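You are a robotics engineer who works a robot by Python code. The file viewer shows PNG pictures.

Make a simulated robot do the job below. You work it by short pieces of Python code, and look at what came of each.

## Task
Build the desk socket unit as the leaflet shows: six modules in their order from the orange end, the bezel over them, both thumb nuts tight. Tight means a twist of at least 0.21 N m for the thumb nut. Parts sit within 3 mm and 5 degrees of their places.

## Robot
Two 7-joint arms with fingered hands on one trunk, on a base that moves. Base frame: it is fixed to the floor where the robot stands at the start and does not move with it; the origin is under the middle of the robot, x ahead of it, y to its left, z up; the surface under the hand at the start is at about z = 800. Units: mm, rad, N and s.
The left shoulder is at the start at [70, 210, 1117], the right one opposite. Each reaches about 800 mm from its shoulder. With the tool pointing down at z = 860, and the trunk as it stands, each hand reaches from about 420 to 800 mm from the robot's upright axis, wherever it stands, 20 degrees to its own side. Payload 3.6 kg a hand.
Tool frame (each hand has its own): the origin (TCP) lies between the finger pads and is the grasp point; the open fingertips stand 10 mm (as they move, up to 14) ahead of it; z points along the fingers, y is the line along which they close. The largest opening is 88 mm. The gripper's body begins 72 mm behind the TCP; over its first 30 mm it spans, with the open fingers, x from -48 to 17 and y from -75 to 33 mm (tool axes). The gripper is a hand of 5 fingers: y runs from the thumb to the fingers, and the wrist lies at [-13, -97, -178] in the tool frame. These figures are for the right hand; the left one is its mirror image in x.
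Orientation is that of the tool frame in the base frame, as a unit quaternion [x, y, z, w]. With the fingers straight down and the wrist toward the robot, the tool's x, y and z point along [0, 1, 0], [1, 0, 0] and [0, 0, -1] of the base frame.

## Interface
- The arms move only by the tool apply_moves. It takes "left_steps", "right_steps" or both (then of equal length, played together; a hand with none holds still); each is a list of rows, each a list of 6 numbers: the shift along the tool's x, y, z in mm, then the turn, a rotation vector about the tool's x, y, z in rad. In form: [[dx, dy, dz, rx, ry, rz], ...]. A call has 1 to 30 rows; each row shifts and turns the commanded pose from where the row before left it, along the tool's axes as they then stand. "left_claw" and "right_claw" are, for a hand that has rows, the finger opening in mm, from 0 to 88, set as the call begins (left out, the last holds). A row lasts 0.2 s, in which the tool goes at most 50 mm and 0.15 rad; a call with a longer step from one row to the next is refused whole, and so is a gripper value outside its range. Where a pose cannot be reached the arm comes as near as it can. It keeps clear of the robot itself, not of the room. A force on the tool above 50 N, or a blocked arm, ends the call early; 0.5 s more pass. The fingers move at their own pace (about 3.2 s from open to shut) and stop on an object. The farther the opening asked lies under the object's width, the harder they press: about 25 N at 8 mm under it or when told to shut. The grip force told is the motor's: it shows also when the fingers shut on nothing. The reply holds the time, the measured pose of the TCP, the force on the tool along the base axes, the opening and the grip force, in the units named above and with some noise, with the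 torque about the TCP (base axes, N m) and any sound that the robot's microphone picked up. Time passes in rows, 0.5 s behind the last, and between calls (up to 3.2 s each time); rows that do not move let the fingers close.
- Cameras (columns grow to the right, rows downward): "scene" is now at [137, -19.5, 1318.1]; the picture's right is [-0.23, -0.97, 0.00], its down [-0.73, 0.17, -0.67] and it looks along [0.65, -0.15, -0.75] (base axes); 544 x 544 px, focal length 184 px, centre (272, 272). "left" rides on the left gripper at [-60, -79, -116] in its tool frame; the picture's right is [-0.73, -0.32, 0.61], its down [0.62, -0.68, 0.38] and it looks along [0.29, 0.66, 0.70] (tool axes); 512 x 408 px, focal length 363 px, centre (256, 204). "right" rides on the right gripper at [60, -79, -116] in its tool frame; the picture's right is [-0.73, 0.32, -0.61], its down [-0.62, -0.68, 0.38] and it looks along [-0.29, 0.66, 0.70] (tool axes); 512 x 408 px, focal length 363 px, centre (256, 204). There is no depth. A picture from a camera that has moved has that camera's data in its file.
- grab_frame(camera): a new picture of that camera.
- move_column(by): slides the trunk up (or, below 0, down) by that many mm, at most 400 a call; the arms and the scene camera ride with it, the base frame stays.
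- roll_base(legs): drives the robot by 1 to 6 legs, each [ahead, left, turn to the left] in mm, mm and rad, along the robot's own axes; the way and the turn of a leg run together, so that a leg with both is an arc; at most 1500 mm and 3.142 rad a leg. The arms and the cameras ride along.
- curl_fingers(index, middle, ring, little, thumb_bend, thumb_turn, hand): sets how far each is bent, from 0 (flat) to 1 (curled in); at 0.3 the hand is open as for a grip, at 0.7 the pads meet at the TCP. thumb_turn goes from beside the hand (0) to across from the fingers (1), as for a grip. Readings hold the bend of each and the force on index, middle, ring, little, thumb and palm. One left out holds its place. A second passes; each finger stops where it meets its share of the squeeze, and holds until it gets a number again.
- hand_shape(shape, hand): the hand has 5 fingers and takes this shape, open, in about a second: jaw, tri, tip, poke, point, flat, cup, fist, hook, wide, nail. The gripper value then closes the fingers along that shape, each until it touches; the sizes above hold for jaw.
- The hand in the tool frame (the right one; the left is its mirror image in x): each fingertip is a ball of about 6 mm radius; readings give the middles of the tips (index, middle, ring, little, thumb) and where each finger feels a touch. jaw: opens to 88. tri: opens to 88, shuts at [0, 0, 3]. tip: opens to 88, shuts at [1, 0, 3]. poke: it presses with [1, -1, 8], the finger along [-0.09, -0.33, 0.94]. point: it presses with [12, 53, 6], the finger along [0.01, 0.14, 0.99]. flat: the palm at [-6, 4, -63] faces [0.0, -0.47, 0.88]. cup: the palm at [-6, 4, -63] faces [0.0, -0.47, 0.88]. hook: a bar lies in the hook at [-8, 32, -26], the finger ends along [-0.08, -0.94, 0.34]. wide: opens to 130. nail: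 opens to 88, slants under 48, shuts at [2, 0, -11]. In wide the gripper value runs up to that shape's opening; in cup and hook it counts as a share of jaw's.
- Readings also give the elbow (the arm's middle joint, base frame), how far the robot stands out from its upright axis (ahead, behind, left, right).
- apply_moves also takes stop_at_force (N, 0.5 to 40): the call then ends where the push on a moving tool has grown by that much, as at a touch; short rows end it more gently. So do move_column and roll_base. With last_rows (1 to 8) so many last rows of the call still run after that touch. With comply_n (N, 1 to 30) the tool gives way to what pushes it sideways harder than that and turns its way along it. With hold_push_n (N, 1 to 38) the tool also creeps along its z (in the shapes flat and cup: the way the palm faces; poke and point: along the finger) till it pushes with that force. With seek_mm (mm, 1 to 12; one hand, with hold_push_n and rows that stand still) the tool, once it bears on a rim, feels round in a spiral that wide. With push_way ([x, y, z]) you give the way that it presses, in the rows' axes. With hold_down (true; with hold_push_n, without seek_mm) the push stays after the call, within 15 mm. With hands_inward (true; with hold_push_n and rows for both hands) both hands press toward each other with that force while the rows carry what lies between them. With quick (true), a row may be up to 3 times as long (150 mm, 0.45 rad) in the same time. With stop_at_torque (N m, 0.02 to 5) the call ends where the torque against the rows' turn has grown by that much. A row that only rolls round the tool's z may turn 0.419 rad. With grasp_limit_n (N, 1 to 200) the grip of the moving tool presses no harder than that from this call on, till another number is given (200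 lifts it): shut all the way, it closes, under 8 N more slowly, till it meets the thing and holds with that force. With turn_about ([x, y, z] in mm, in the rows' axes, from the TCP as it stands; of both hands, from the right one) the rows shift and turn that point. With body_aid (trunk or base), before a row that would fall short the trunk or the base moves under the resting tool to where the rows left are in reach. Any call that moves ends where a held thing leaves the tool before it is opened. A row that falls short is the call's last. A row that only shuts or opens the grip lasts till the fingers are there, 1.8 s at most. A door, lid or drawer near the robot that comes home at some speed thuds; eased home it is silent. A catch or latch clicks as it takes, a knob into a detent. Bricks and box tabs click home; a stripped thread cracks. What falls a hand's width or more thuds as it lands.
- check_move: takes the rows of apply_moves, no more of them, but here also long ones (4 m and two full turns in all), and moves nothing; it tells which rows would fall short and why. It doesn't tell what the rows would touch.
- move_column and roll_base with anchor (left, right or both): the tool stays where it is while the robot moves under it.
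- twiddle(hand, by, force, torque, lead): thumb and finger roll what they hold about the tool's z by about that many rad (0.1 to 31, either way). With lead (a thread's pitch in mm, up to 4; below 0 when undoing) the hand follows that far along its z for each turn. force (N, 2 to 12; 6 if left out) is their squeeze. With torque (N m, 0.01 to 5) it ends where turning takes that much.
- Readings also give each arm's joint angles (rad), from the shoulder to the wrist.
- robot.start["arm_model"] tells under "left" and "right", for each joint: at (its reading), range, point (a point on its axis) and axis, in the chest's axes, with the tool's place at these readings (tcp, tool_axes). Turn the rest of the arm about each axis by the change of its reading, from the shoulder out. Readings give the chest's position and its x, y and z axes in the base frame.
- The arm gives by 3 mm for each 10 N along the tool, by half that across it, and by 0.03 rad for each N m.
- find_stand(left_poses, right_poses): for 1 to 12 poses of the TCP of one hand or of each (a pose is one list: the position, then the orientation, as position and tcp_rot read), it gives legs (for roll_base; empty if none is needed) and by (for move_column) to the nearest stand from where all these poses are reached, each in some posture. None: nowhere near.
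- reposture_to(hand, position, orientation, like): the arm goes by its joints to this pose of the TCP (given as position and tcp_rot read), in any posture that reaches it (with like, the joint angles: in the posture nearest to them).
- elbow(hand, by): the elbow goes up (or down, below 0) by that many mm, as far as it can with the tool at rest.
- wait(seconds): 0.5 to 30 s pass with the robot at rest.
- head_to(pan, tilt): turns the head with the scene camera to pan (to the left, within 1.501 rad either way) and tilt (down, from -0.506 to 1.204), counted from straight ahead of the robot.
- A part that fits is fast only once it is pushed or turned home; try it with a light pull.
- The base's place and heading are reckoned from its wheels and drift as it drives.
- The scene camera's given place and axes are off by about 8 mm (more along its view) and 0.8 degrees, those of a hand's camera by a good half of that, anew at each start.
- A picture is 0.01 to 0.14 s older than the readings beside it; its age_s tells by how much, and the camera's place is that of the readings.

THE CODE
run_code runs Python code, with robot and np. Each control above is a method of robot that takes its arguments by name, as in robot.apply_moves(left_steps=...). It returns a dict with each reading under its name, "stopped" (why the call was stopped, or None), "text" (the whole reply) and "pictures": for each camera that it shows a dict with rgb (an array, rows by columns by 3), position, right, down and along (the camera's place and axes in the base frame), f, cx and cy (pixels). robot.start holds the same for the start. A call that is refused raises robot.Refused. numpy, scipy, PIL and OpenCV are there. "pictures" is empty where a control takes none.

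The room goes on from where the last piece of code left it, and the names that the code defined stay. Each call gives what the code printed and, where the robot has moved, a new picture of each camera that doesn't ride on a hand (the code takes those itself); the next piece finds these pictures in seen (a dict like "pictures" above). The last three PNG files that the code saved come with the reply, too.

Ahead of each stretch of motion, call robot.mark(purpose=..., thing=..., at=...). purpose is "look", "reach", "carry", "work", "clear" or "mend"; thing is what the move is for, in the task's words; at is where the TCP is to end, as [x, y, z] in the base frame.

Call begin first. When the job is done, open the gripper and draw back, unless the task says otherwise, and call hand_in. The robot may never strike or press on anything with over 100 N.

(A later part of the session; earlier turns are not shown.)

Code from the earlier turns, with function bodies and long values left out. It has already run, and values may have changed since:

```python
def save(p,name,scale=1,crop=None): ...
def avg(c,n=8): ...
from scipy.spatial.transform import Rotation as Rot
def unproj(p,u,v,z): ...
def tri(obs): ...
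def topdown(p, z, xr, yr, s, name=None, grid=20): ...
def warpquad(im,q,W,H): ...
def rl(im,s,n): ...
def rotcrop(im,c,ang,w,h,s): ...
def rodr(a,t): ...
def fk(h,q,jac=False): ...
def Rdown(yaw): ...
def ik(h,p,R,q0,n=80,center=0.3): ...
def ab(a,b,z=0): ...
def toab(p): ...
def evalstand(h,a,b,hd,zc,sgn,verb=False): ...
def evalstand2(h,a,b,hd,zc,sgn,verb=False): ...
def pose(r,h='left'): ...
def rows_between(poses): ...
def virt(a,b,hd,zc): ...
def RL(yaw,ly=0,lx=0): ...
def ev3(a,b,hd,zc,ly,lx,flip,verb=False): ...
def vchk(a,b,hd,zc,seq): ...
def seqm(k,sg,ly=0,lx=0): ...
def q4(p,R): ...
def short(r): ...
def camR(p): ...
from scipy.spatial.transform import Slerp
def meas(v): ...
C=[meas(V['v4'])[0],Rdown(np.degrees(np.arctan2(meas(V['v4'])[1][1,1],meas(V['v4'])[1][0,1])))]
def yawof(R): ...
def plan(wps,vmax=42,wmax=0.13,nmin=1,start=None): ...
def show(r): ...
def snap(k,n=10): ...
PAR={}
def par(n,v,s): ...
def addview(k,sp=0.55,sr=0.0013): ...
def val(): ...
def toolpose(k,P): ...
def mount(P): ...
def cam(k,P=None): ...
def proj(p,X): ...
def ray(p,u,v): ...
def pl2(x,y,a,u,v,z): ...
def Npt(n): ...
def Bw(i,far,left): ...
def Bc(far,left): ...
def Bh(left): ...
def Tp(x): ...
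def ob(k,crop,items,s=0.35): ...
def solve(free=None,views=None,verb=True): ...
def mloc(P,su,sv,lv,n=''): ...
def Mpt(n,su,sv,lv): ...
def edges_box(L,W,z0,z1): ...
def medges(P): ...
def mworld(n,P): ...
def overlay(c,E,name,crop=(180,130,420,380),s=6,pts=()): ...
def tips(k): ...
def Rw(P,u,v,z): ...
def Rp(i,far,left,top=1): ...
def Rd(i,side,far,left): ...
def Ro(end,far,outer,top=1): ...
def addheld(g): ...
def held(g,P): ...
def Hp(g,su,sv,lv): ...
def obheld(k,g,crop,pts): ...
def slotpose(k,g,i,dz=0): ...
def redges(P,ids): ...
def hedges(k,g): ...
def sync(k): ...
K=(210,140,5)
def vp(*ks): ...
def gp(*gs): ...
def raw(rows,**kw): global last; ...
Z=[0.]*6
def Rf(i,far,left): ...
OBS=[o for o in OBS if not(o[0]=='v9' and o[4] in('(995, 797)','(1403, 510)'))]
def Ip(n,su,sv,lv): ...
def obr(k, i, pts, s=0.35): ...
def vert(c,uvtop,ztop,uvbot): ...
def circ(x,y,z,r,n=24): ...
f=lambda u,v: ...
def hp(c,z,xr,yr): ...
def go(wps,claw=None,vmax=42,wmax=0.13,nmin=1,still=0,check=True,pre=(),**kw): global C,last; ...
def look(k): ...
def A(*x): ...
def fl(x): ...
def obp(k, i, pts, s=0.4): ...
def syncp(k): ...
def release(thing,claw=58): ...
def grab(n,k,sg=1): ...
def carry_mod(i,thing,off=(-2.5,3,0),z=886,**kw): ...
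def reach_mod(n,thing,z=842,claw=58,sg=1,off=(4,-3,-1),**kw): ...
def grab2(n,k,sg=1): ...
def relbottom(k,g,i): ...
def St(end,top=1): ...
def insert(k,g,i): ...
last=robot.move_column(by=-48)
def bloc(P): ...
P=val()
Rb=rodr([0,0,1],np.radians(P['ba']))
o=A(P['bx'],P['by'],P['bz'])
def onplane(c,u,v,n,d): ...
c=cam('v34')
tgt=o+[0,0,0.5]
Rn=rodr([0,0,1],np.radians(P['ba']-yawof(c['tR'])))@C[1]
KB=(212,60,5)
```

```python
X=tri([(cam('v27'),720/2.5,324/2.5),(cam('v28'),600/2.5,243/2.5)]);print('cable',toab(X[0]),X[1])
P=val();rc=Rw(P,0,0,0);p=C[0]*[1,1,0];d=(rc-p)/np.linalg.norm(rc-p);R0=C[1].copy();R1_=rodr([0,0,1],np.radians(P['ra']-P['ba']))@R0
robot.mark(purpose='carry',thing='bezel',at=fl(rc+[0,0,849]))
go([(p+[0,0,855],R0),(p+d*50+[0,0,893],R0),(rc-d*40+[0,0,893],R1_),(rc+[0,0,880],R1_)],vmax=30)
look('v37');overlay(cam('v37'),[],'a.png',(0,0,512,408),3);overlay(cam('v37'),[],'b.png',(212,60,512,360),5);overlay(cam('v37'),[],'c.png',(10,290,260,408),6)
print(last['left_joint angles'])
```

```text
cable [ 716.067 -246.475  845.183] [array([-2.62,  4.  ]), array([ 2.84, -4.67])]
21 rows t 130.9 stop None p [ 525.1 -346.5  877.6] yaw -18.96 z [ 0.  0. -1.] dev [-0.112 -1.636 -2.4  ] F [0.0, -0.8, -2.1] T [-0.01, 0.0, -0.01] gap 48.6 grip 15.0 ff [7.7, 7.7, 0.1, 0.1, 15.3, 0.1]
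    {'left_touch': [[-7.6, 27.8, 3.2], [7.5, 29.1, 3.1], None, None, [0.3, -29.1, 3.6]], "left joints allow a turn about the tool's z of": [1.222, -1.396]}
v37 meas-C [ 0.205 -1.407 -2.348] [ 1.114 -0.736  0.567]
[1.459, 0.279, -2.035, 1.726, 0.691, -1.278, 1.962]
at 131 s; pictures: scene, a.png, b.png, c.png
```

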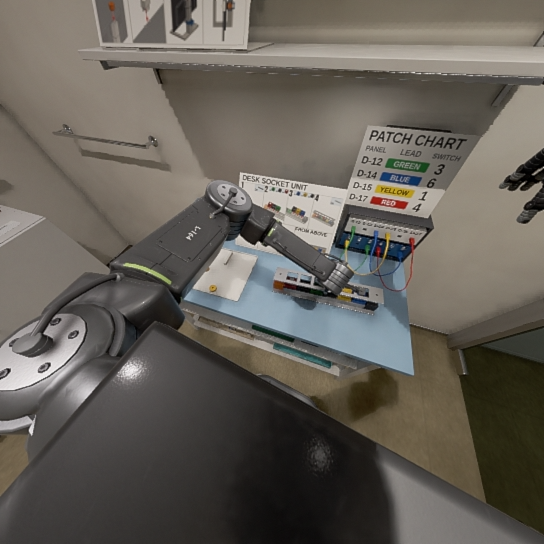

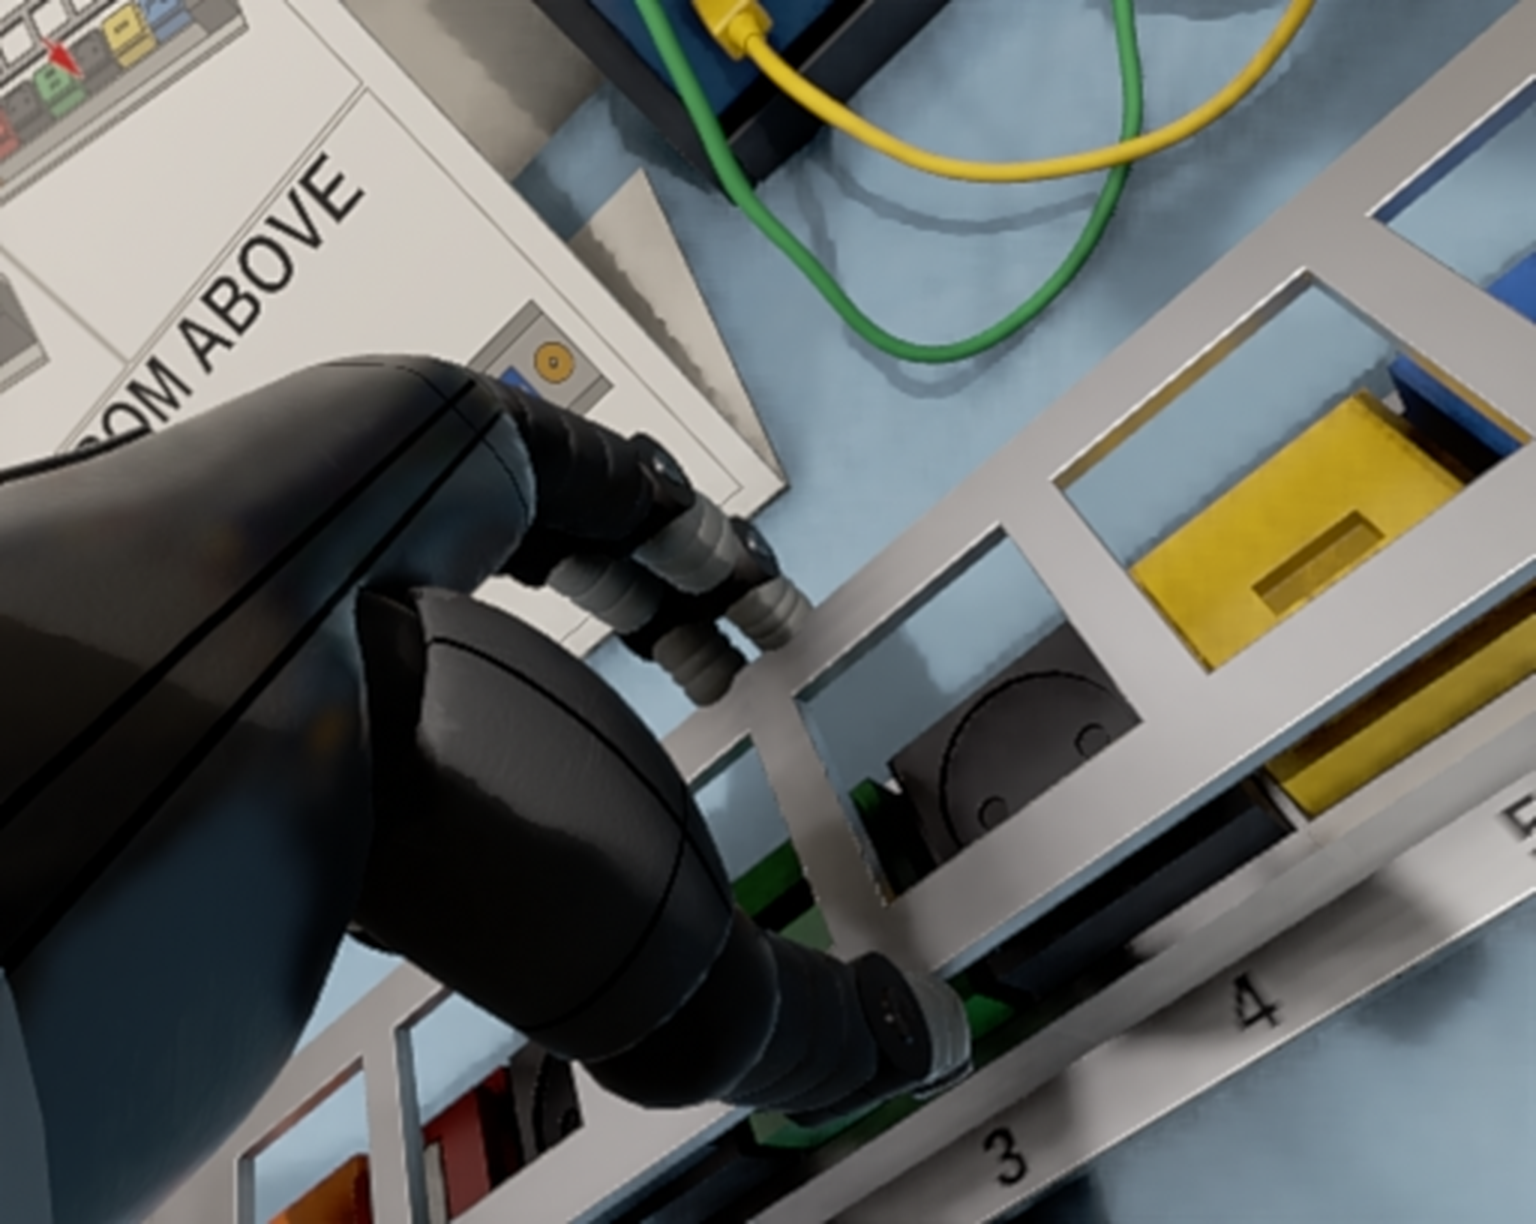

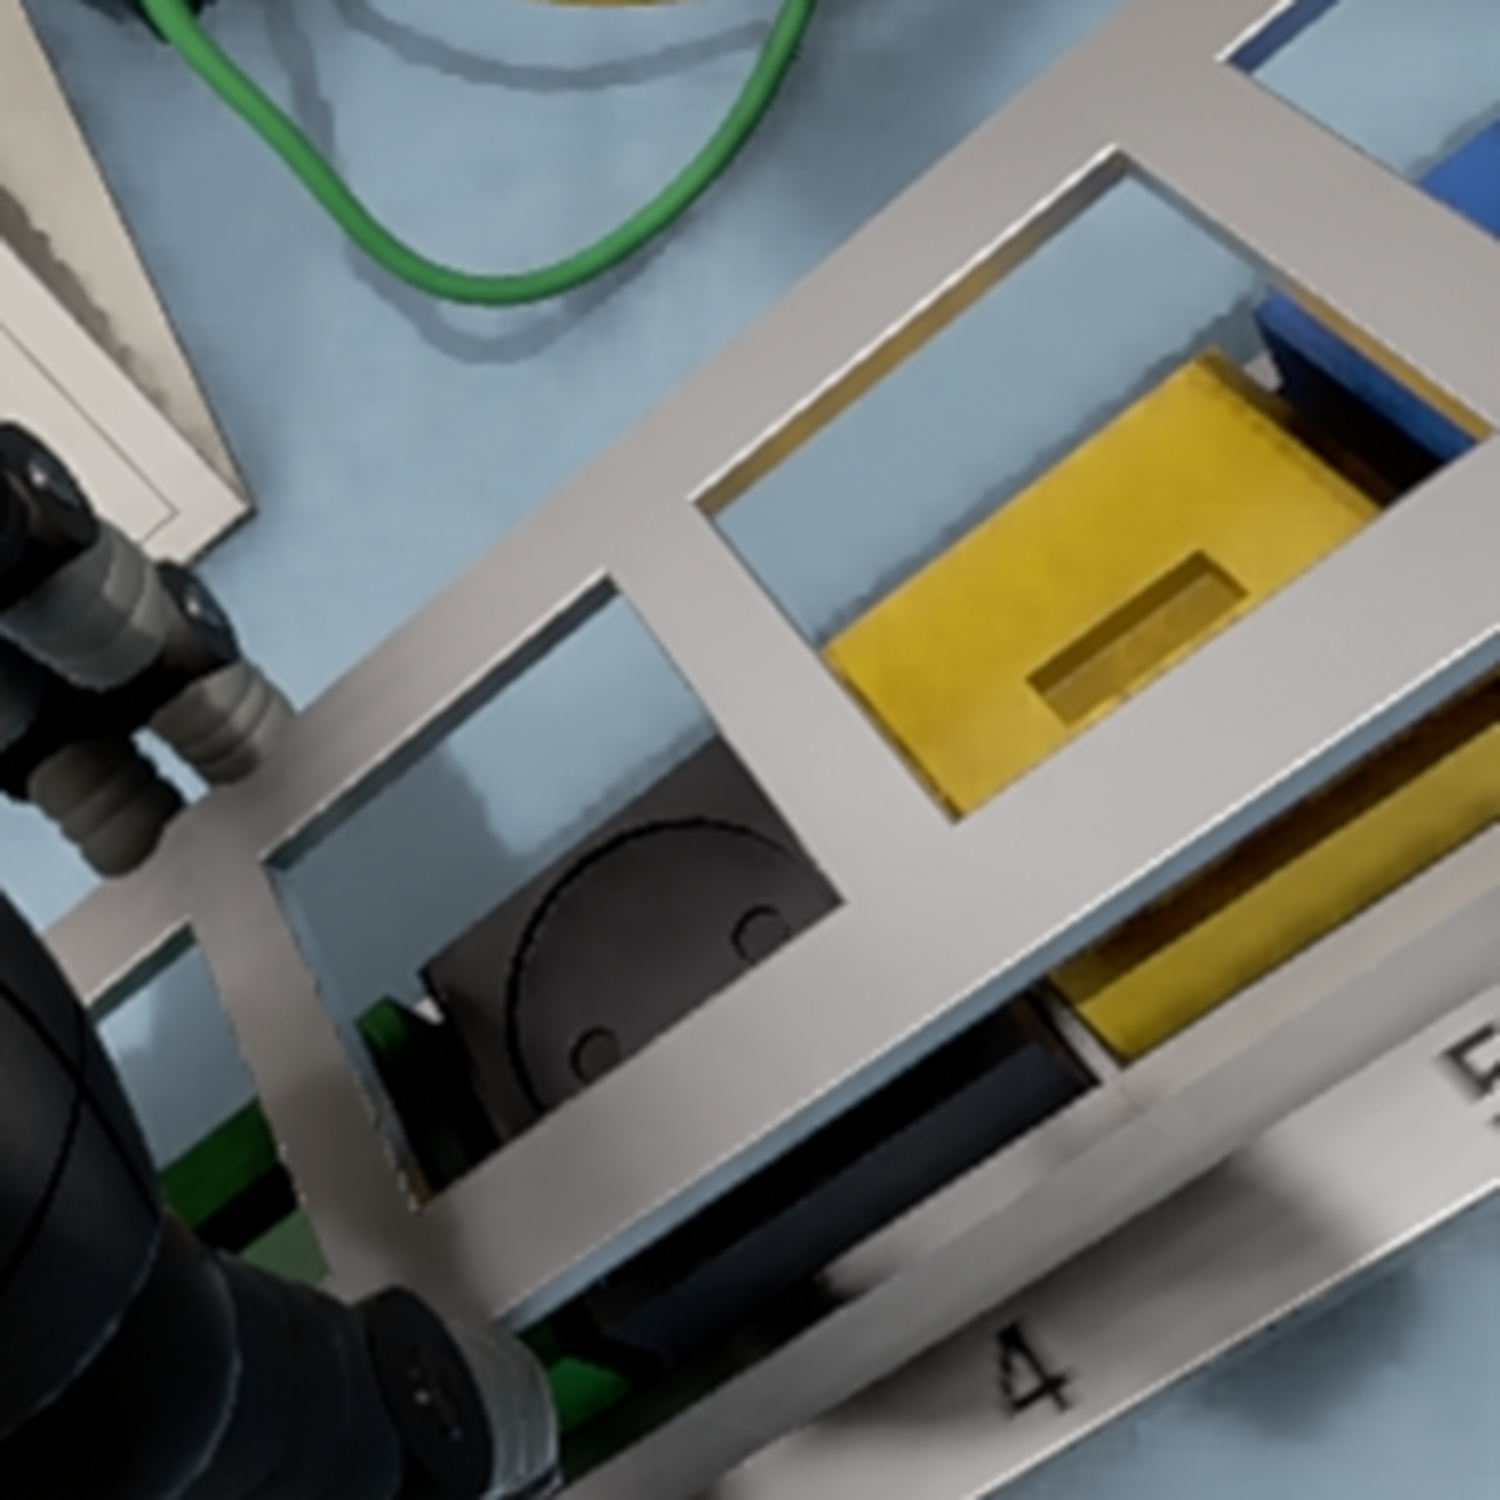

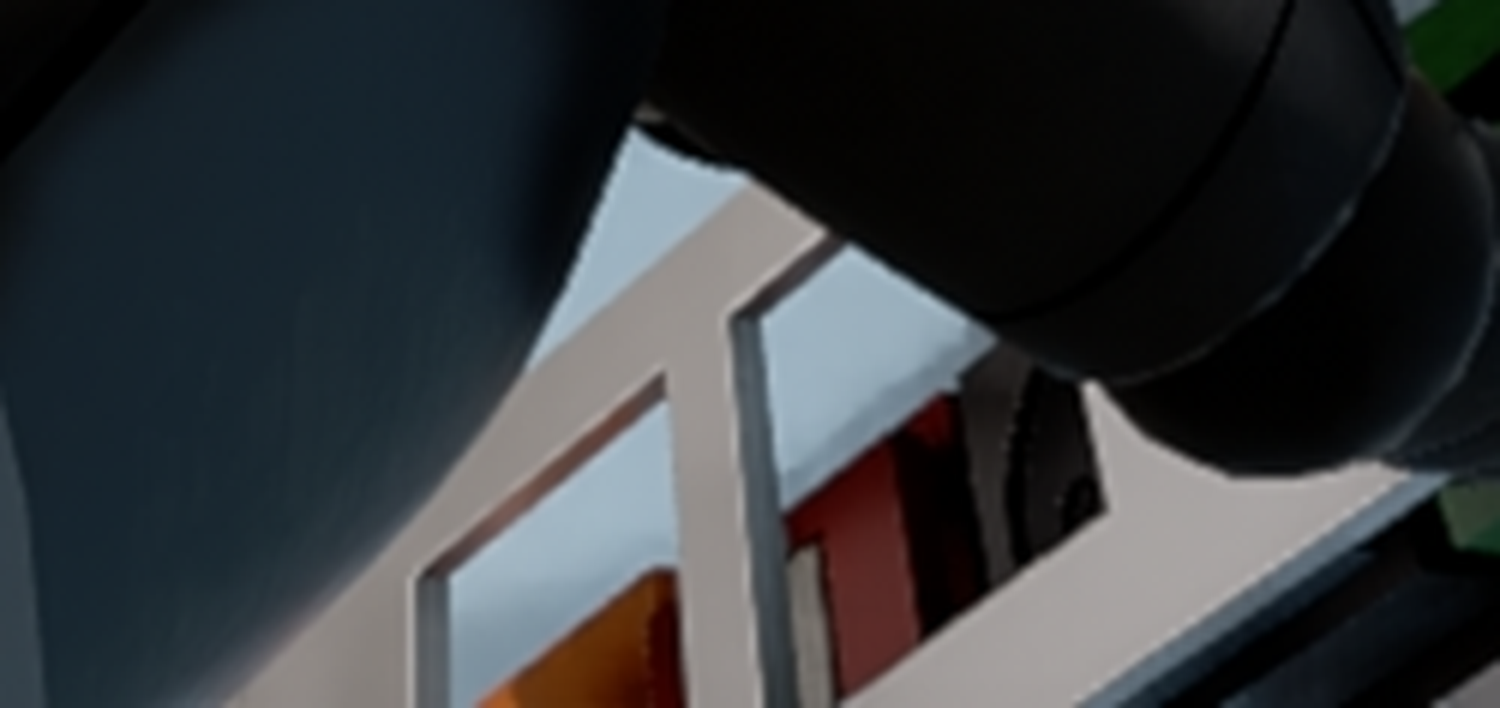

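```python
from scipy.ndimage import map_coordinates
P=val();Rr=rodr([0,0,1],np.radians(P['ra']))
for u,v in[(1500,752),(630,1297)]:print(Rr.T@(unproj(cam('v10'),210+u/5,140+v/5,807.4)-rc))
par('fe',40,3);par('fz',807.4,1)
def Ln(fa,fb,uv):
    def f(P,c):
        a=fa(P,c);d=fb(P,c)-a;r_=ray(c,*uv);w=a-c['position']
        dp=d-r_*(d@r_);return a-d*(w@dp)/(dp@dp)
    return f
def autoline(k,fa,fb,ts,mode='edge',rng_=4,s=0.5,minc=12,ok=lambda u,v:True):
    P=val();c=cam(k);g=c['rgb'].mean(2);a=fa(P,c);b=fb(P,c);n_=0
    for t in ts:
        X=a+(b-a)*t
        if (X-c['position'])@c['along']<20:continue
        uv=proj(c,X)
        if not(8<uv[0]<504 and 8<uv[1]<400 and ok(*uv)):continue
        d=proj(c,X+(b-a)*1e-3)-uv;d/=np.linalg.norm(d);n=A(-d[1],d[0])
        ss=np.arange(-rng_,rng_+.01,.1);ll=np.arange(-5,5.1,1)
        Q=uv+ss[:,None,None]*n+ll[None,:,None]*d-0.5
        pr=map_coordinates(g,[Q[...,1],Q[...,0]],order=3,mode='nearest').mean(1)
        gr=-np.gradient(pr,.1) if mode=='edge' else (np.gradient(pr,.1) if mode=='rise' else np.abs(np.gradient(pr,.1)))
        i=gr.argmax()
        if gr[i]<minc or i in(0,len(ss)-1):continue
        q=uv+ss[i]*n;OBS.append((k,Ln(fa,fb,q),q,s,'ln'+str(q.round())));n_+=1
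    return n_
FA=lambda P,c:Rw(P,-P['fe'],180,P['fz']);FB=lambda P,c:Rw(P,-P['fe'],-180,P['fz'])
PAR['fe'][:2]=[float(-(Rr.T@(unproj(cam('v10'),210+1500/5,140+752/5,807.4)-rc))[0])]*2
print([autoline(k,FA,FB,np.linspace(0,1,25)) for k in['v9','v10','v11','v17','v18','v20','v21','v23','v24','v27','v28','v31','v32','v33']])
print(autoline('v37',FA,FB,np.linspace(0,1,49)))
RB0=np.array([[0,1,0],[1,0,0],[0,0,-1.]])
def addhb(g):
    for i,v in enumerate([0,0,1]):par(f'{g}t{i}',v,3);par(f'{g}q{i}',0,0.05)
def heldb(g,P):return np.array([P[f'{g}t{i}'] for i in range(3)]),Rot.from_rotvec([P[f'{g}q{i}'] for i in range(3)]).as_matrix()@RB0
def HB(g,fn):
    def f(P,c):
        t,Q=heldb(g,P);return c['tp']+c['tR']@(t+Q@fn(P))
    return f
def Hw(g,i,far,left):return HB(g,lambda P:A(far*P['ww']/2,(3.5-i)*P['pitch']+left*P['wl']/2,0))
addhb('b1');g='b1'
ob('v37',KB,[(Hw(g,4,1,1),258,859),(Hw(g,4,1,-1),607,567),(Hw(g,4,-1,-1),849,903),(Hw(g,4,-1,1),419,1213),(Hw(g,5,1,1),687,498),(Hw(g,5,1,-1),1116,143),(Hw(g,5,-1,1),956,826),(Hw(g,5,-1,-1),1500,432),(Hw(g,6,1,1),1215,58),(Hw(g,3,1,-1),188,917)])
KC=(10,290,6)
ob('v37',KC,[(Hw(g,1,1,1),411,576),(Hw(g,1,1,-1),665,368),(Hw(g,2,1,1),726,316),(Hw(g,2,-1,-1),1112,513)],0.45)
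for n,v in dict(lfx=660,lfy=-400,lfz=803).items():par(n,v,50)
LF=lambda P,c:A(P['lfx'],P['lfy'],P['lfz'])
ob('v37',KB,[(Rp(4,-1,-1),1104,1083),(Rp(5,-1,1),1127,1070),(LF,248,508)],0.45)
ob('v37',KC,[(Ro(1,1,0),651,567)],0.6)
ob('v20',K,[(LF,413,9)],0.45);ob('v9',(0,0,2.5),[(LF,974,136)],0.6)
solve(verb=False)
def bezrel(k,g):
    P=val();c=cam(k);t,Q=heldb(g,P);Rr=rodr([0,0,1],np.radians(P['ra']));o=Rw(P,0,0,P['rb']+4)
    print('held',t,np.degrees([P[f'{g}q{j}'] for j in range(3)]))
    for s in(1,0,-1):print(' hole',s,Rr.T@(c['tp']+c['tR']@(t+Q@A(0,s*167,0))-o)-[0,s*167,0])
    print(' rot',np.degrees(Rot.from_matrix(Rr.T@c['tR']@Q).as_rotvec()))
    Rt=Rr@Q.T;return o-Rt@t,Rt
pt,Rt=bezrel('v37','b1');P=val();print(pt,{n:round(P[n],2) for n in['fe','fz','ra','rb','sh','sv','bh','ww','wl','l','w']})
```

```text
[-39.274  59.68  807.4  ]
[-40.098 148.687 807.4  ]
[6, 6, 5, 6, 6, 6, 6, 6, 6, 5, 6, 5, 6, 5]
12
rms 0.88 outl [('v1', "('yellow', 1, 1, 2)(858, 178)", [1.7, -1.2]), ('v1', "('k2', 1, 1, 2)(496, 438)", [0.6, -1.0]), ('v1', "('purple', 1, 1, 2)(986, 540)", [1.1, -0.5]), ('v1', "('purple', -1, 1, 0)(1115, 866)", [-1.0, 0.6]), ('v0', "('red', 1, -1, 2)(1125, 194)", [-1.8, 0.6]), ('v0', "('purple', -1, -1, 2)(702, 732)", [0.3, -1.4]), ('v0', '(985, 147)', [1.4, -1.1]), ('v5', '(745, 202)', [-0.0, -1.3]), ('v6', "('red', -1, 1, 2)(450, 752)", [1.2, -0.7]), ('v6', "('red', 1, -1, 2)(1043, 850)", [-1.0, -0.7]), ('v6', '(1272, 338)', [-1.1, -1.9]), ('v9', '(862, 750)', [0.4, -1.0]), ('v9', '(805, 1548)', [-0.2, -1.2]), ('v10', '(638, 403)', [-1.0, 0.0]), ('v11', '(634, 401)', [-0.2, 1.0]), ('v11', '(430, 1137)', [0.0, -1.3]), ('v12', '(418, 1142)', [0.0, -1.2]), ('v22', "('yellow', 1, 1, 0)(1043, 1153)", [-1.0, -0.2]), ('v31', '(550, 1098)', [-1.8, 0.9])]
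held [ 0.637 -0.438  1.761] [ 0.025 -0.815  0.501]
 hole 1 [ 2.432 -0.455 26.318]
 hole 0 [ 0.693 -0.431 28.533]
 hole -1 [-1.045 -0.407 30.748]
 rot [-0.76  -0.023 -0.596]
[ 525.101 -345.646  849.476] {'fe': np.float64(39.56), 'fz': np.float64(808.04), 'ra': np.float64(-18.96), 'rb': np.float64(843.72), 'sh': np.float64(860.13), 'sv': np.float64(166.86), 'bh': np.float64(166.94), 'ww': np.float64(37.39), 'wl': np.float64(40.1), 'l': np.float64(38.62), 'w': np.float64(35.64)}
at 131 s; pictures: none, as the robot has not moved
```

```python
sync('v37')
go([(pt+[0,0,20],Rt)],vmax=4)
def bview(k):
    overlay(cam(k),[],'b.png',(212,60,512,360),5);overlay(cam(k),[],'c.png',(10,290,260,408),6)
look('v38');bview('v38')
```

```text
5 rows t 132.4 stop None p [ 526.7 -346.7  869.7] yaw -18.55 z [-0.001  0.012 -1.   ] dev [ 1.599 -1.054  0.224] F [0.1, 0.1, -1.3] T [-0.03, -0.01, 0.01] gap 49.1 grip 15.9 ff [7.8, 7.8, 0.0, 0.0, 15.5, 0.1]
    {'left_touch': [[-6.9, 28.5, 2.6], [7.3, 28.1, 4.0], None, None, [0.3, -28.8, 2.5]], "left joints allow a turn about the tool's z of": [1.222, -1.396]}
v38 meas-C [ 1.522 -0.58   0.414] [-0.754  4.265 -1.317]
at 132 s; pictures: scene, b.png, c.png
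```

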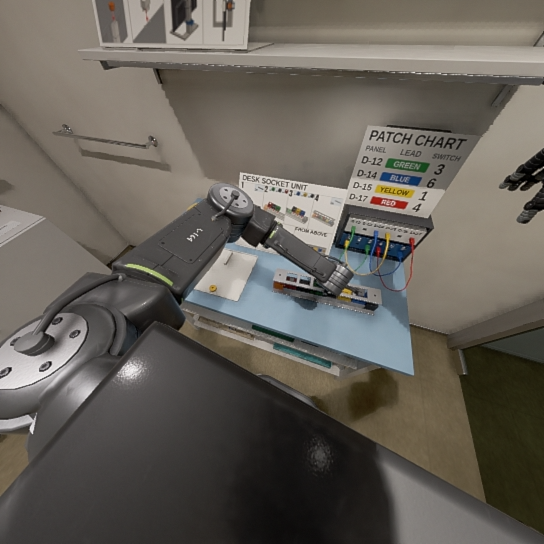

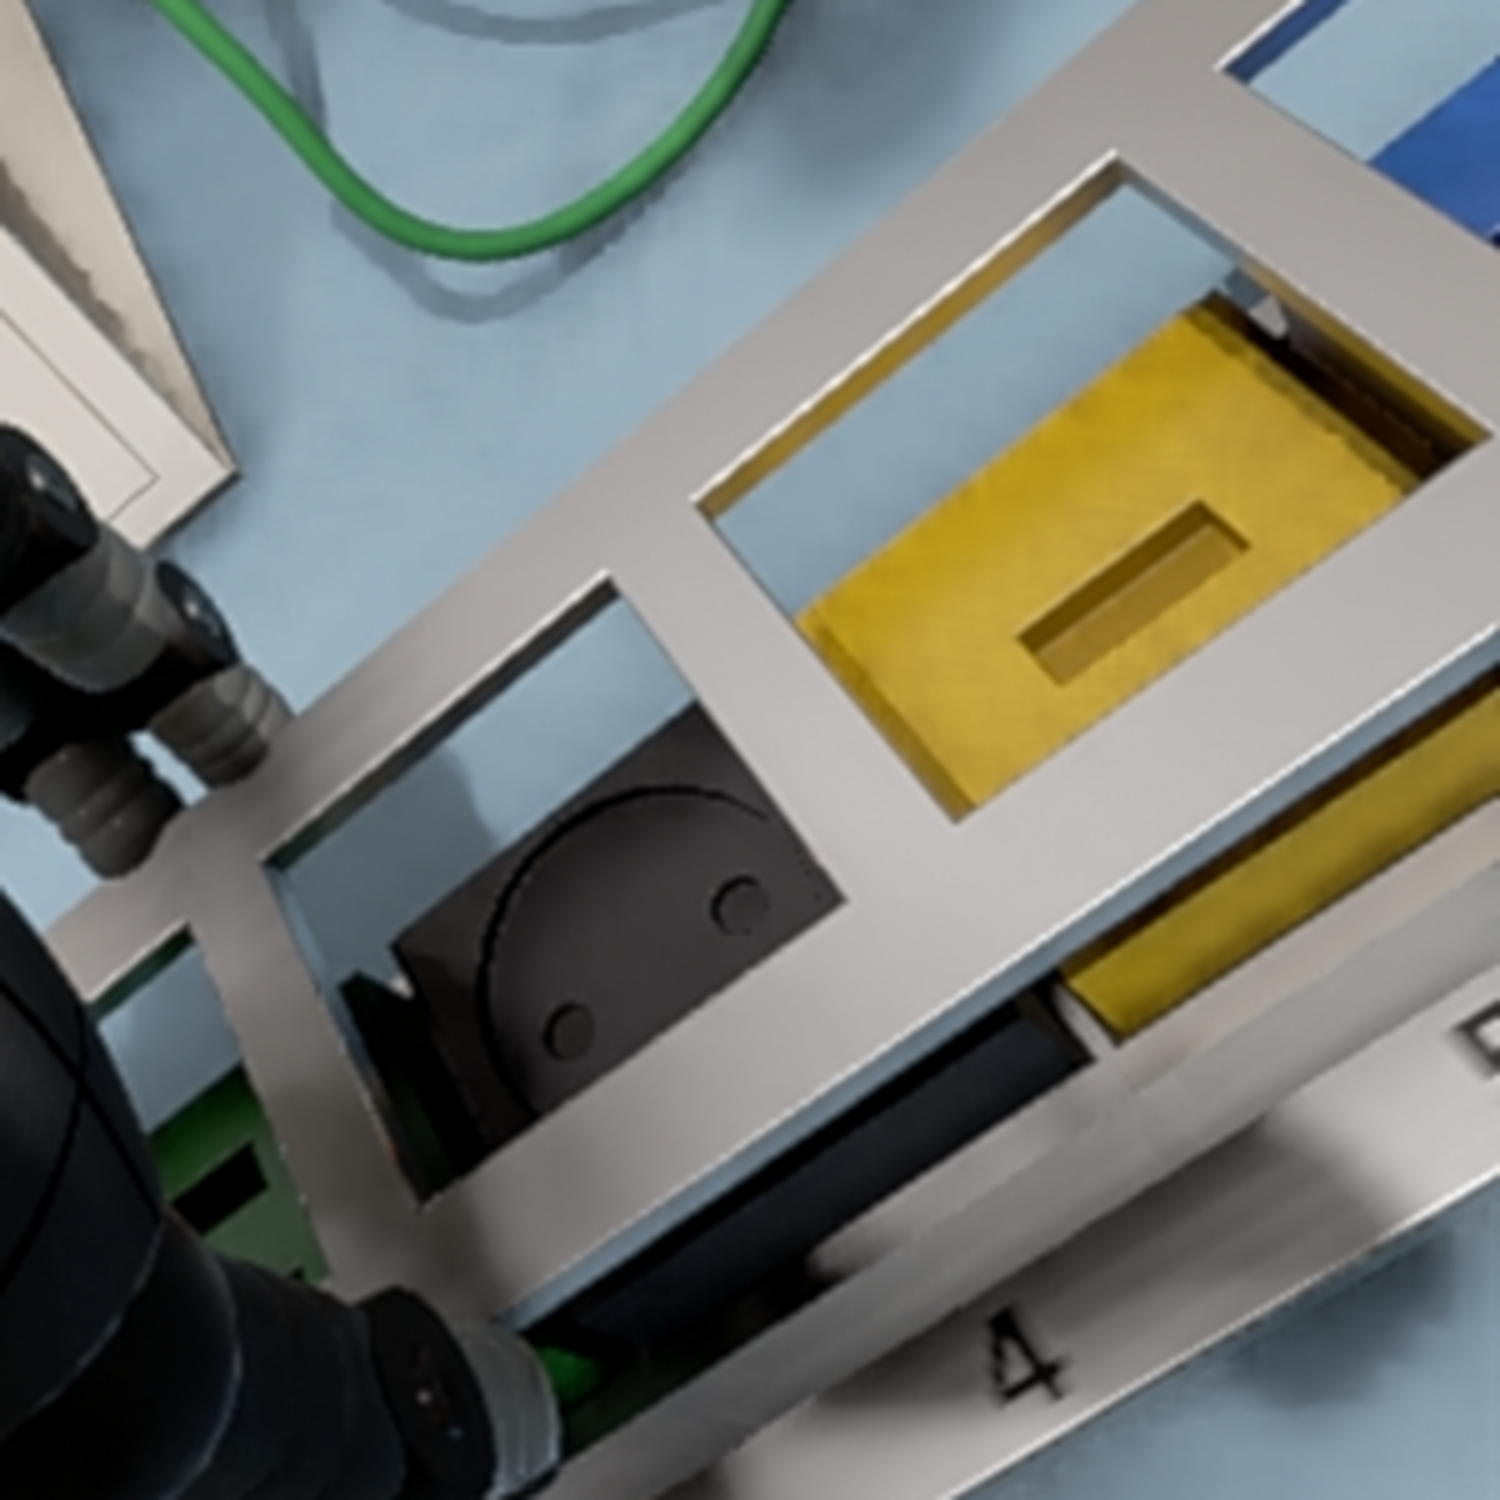

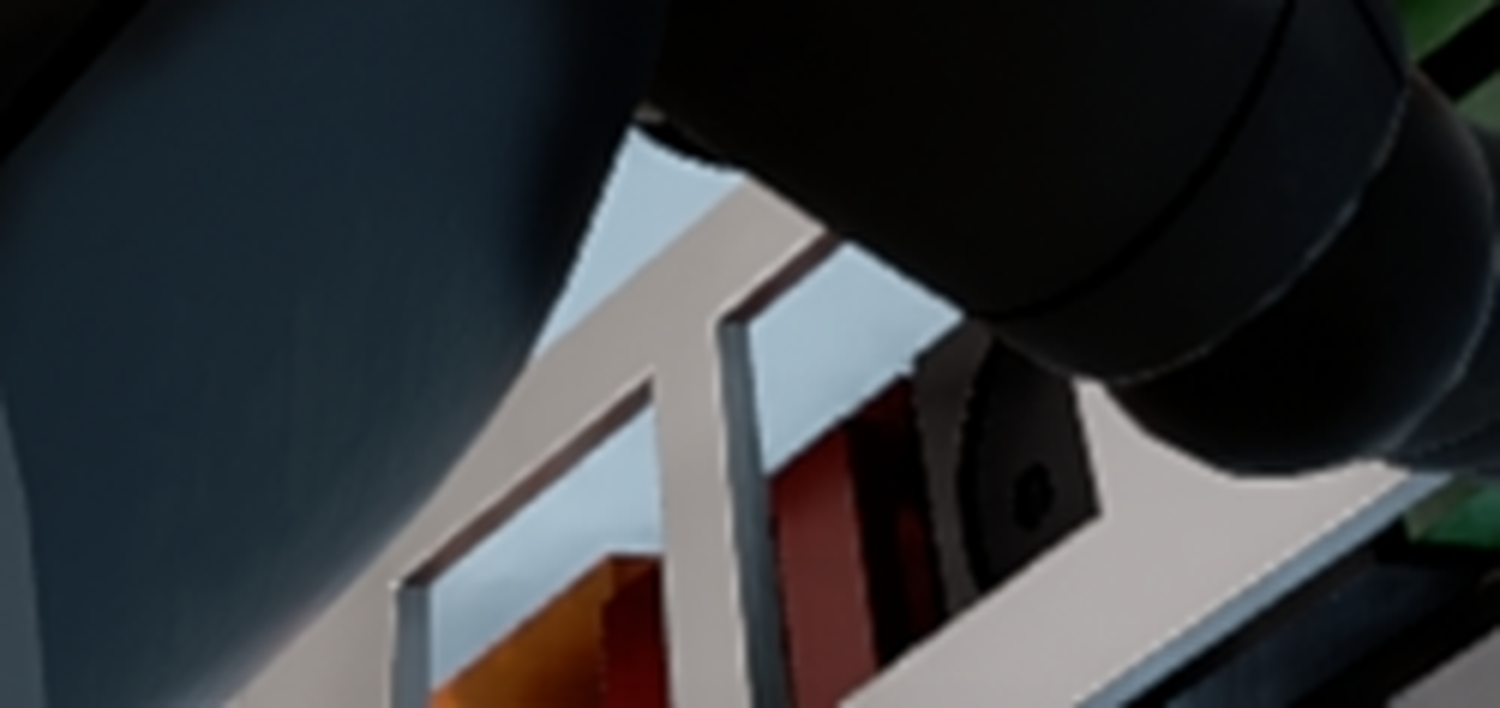

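```python
def obbez(k,g,pb,pc,rail):
    addhb(g)
    ids=[(4,1,1),(4,1,-1),(4,-1,-1),(4,-1,1),(5,1,1),(5,1,-1),(5,-1,1),(5,-1,-1),(6,1,1),(3,1,-1)]
    ob(k,KB,[(Hw(g,*i),*p) for i,p in zip(ids,pb) if p])
    ob(k,KC,[(Hw(g,*i),*p) for i,p in zip([(1,1,1),(1,1,-1),(2,1,1),(2,-1,-1)],pc) if p],0.45)
    ob(k,KB,[(f,*p) for f,p in zip([Rp(4,-1,-1),Rp(5,-1,1),LF],rail[:3]) if p],0.45)
    if rail[3]:ob(k,KC,[(Ro(1,1,0),*rail[3])],0.6)
    print(autoline(k,FA,FB,np.linspace(0,1,49)))
    solve(vp(k)+gp(g),[k],verb=False)
    return bezrel(k,g)
pt,Rt=obbez('v38','b2',[(258,859),(608,567),(850,901),(420,1212),(688,499),(1114,148),(957,825),(1498,435),(1212,67),(188,918)],[(392,586),(653,371),(715,319),(1104,516)],[(1095,1061),(1119,1047),(235,470),(610,555)])
```

```text
12
rms 0.72 outl []
held [ 0.618 -0.421  1.688] [ 0.173 -0.104  0.192]
 hole 1 [ 0.715  0.387 22.697]
 hole 0 [ 1.407  0.398 20.898]
 hole -1 [ 2.1    0.409 19.099]
 rot [0.616 0.34  0.239]
at 132 s; pictures: none, as the robot has not moved
```

```python
sync('v38')
Rt2=Slerp([0,1],Rot.from_matrix([C[1],Rt]))(0.8).as_matrix()
go([(pt+[0,0,19.5],Rt2),(pt+[0,0,11.5],Rt2)],vmax=2,stop_at_force=3)
look('v39');bview('v39')
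```

```text
8 rows t 134.2 stop None p [ 525.9 -346.2  860.4] yaw -18.55 z [ 0.008  0.006 -1.   ] dev [ 0.809 -0.598 -0.512] F [0.4, -0.1, -1.3] T [-0.03, 0.0, -0.02] gap 49.1 grip 16.1 ff [7.6, 7.2, 0.1, 0.0, 14.9, 0.0]
    {'left_touch': [[-7.5, 28.6, 3.3], [7.1, 29.6, 4.7], None, None, [-1.3, -29.1, 2.9]], "left joints allow a turn about the tool's z of": [1.222, -1.396]}
v39 meas-C [ 0.821 -0.368 -0.511] [ 3.607 -5.253  3.066]
at 134 s; pictures: scene, b.png, c.png
```

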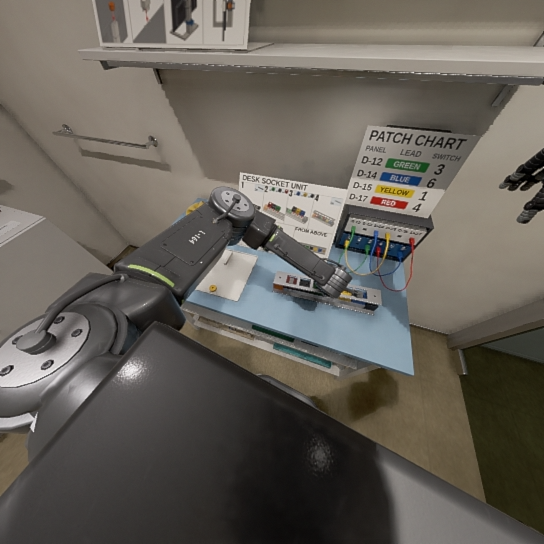

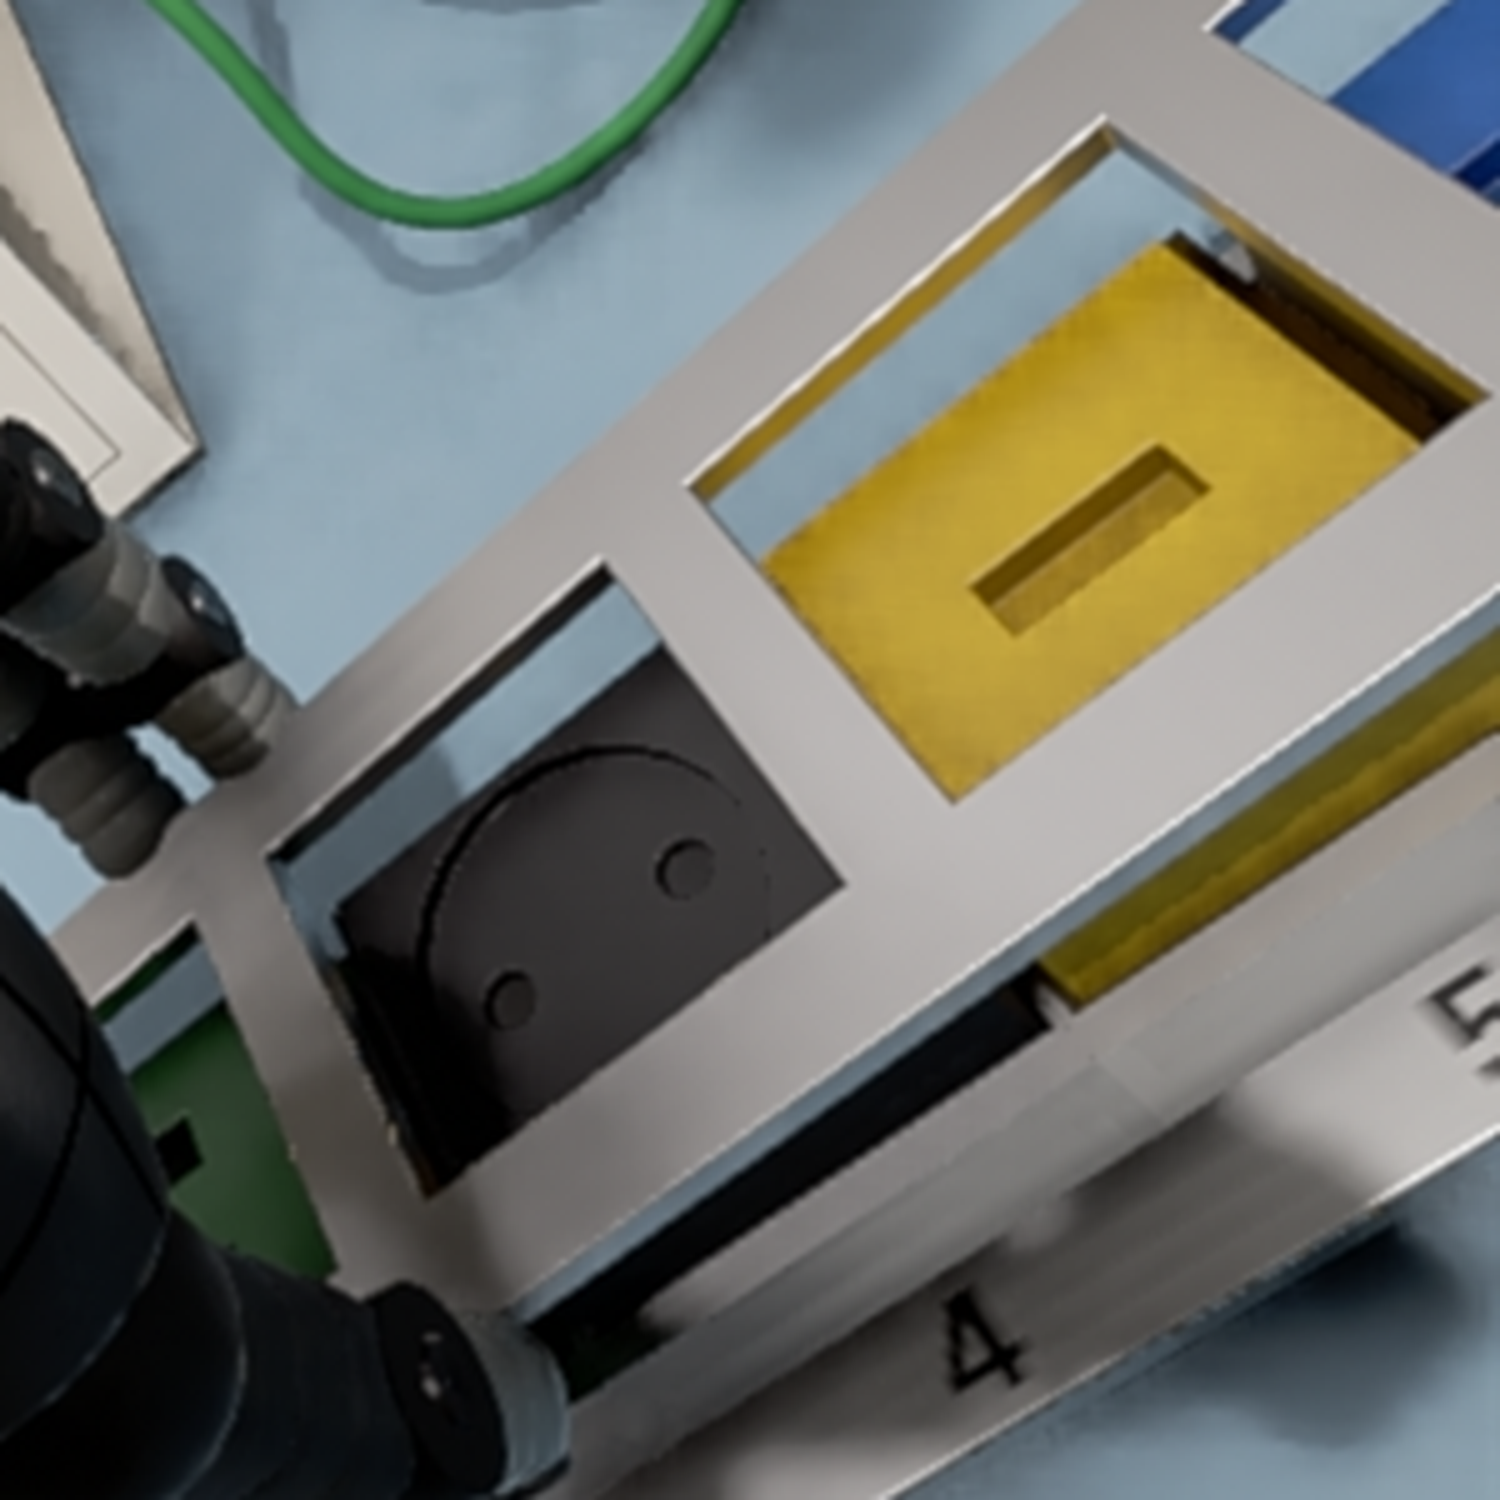

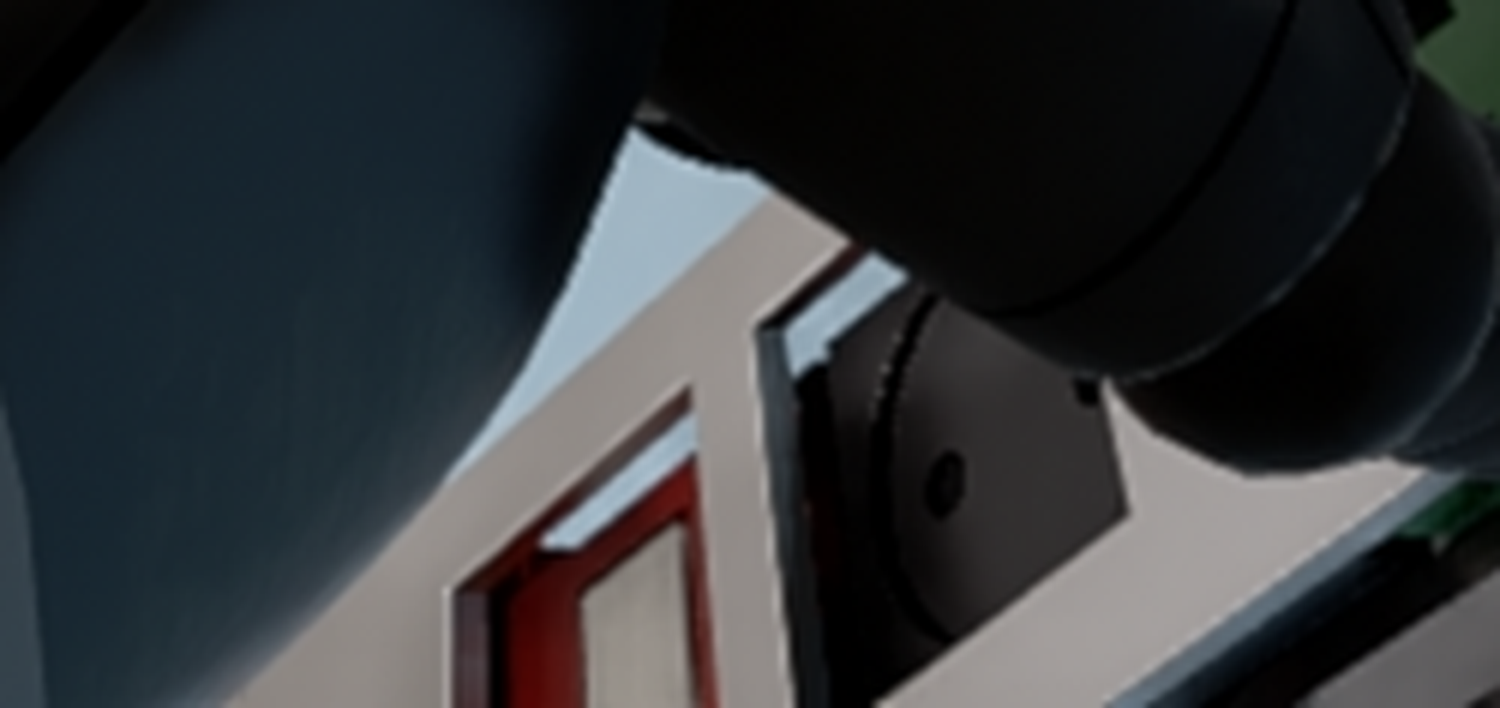

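```python
pt,Rt=obbez('v39','b3',[(263,857),(604,555),(850,884),(426,1200),(682,483),(1103,115),(952,806),(1497,396),(1202,28),(193,915)],[(447,592),(692,380),(753,326),(1132,516)],[(1052,1025),(1076,1012),(201,449),None])
S5=avg('scene',16);save(S5,'a.png',10,(265,250,395,325))
R5=avg('right');save(R5,'b.png',2.5)
```

```text
12
rms 1.95 outl [('v39', '(426, 1200)', [0.1, 1.4]), ('v39', '(201, 449)', [-1.4, -0.3]), ('v39', 'ln[331. 400.]', [-1.6, -3.0]), ('v39', 'ln[445. 331.]', [-2.1, -2.7]), ('v39', 'ln[461. 322.]', [-2.2, -2.8])]
held [-0.057 -0.431  1.734] [ 0.424 -2.102 -0.134]
 hole 1 [-0.812 -0.566  6.627]
 hole 0 [ 0.779 -0.498 11.126]
 hole -1 [ 2.371 -0.43  15.626]
 rot [-1.544 -0.027  0.546]
at 134 s; pictures: a.png, b.png
```

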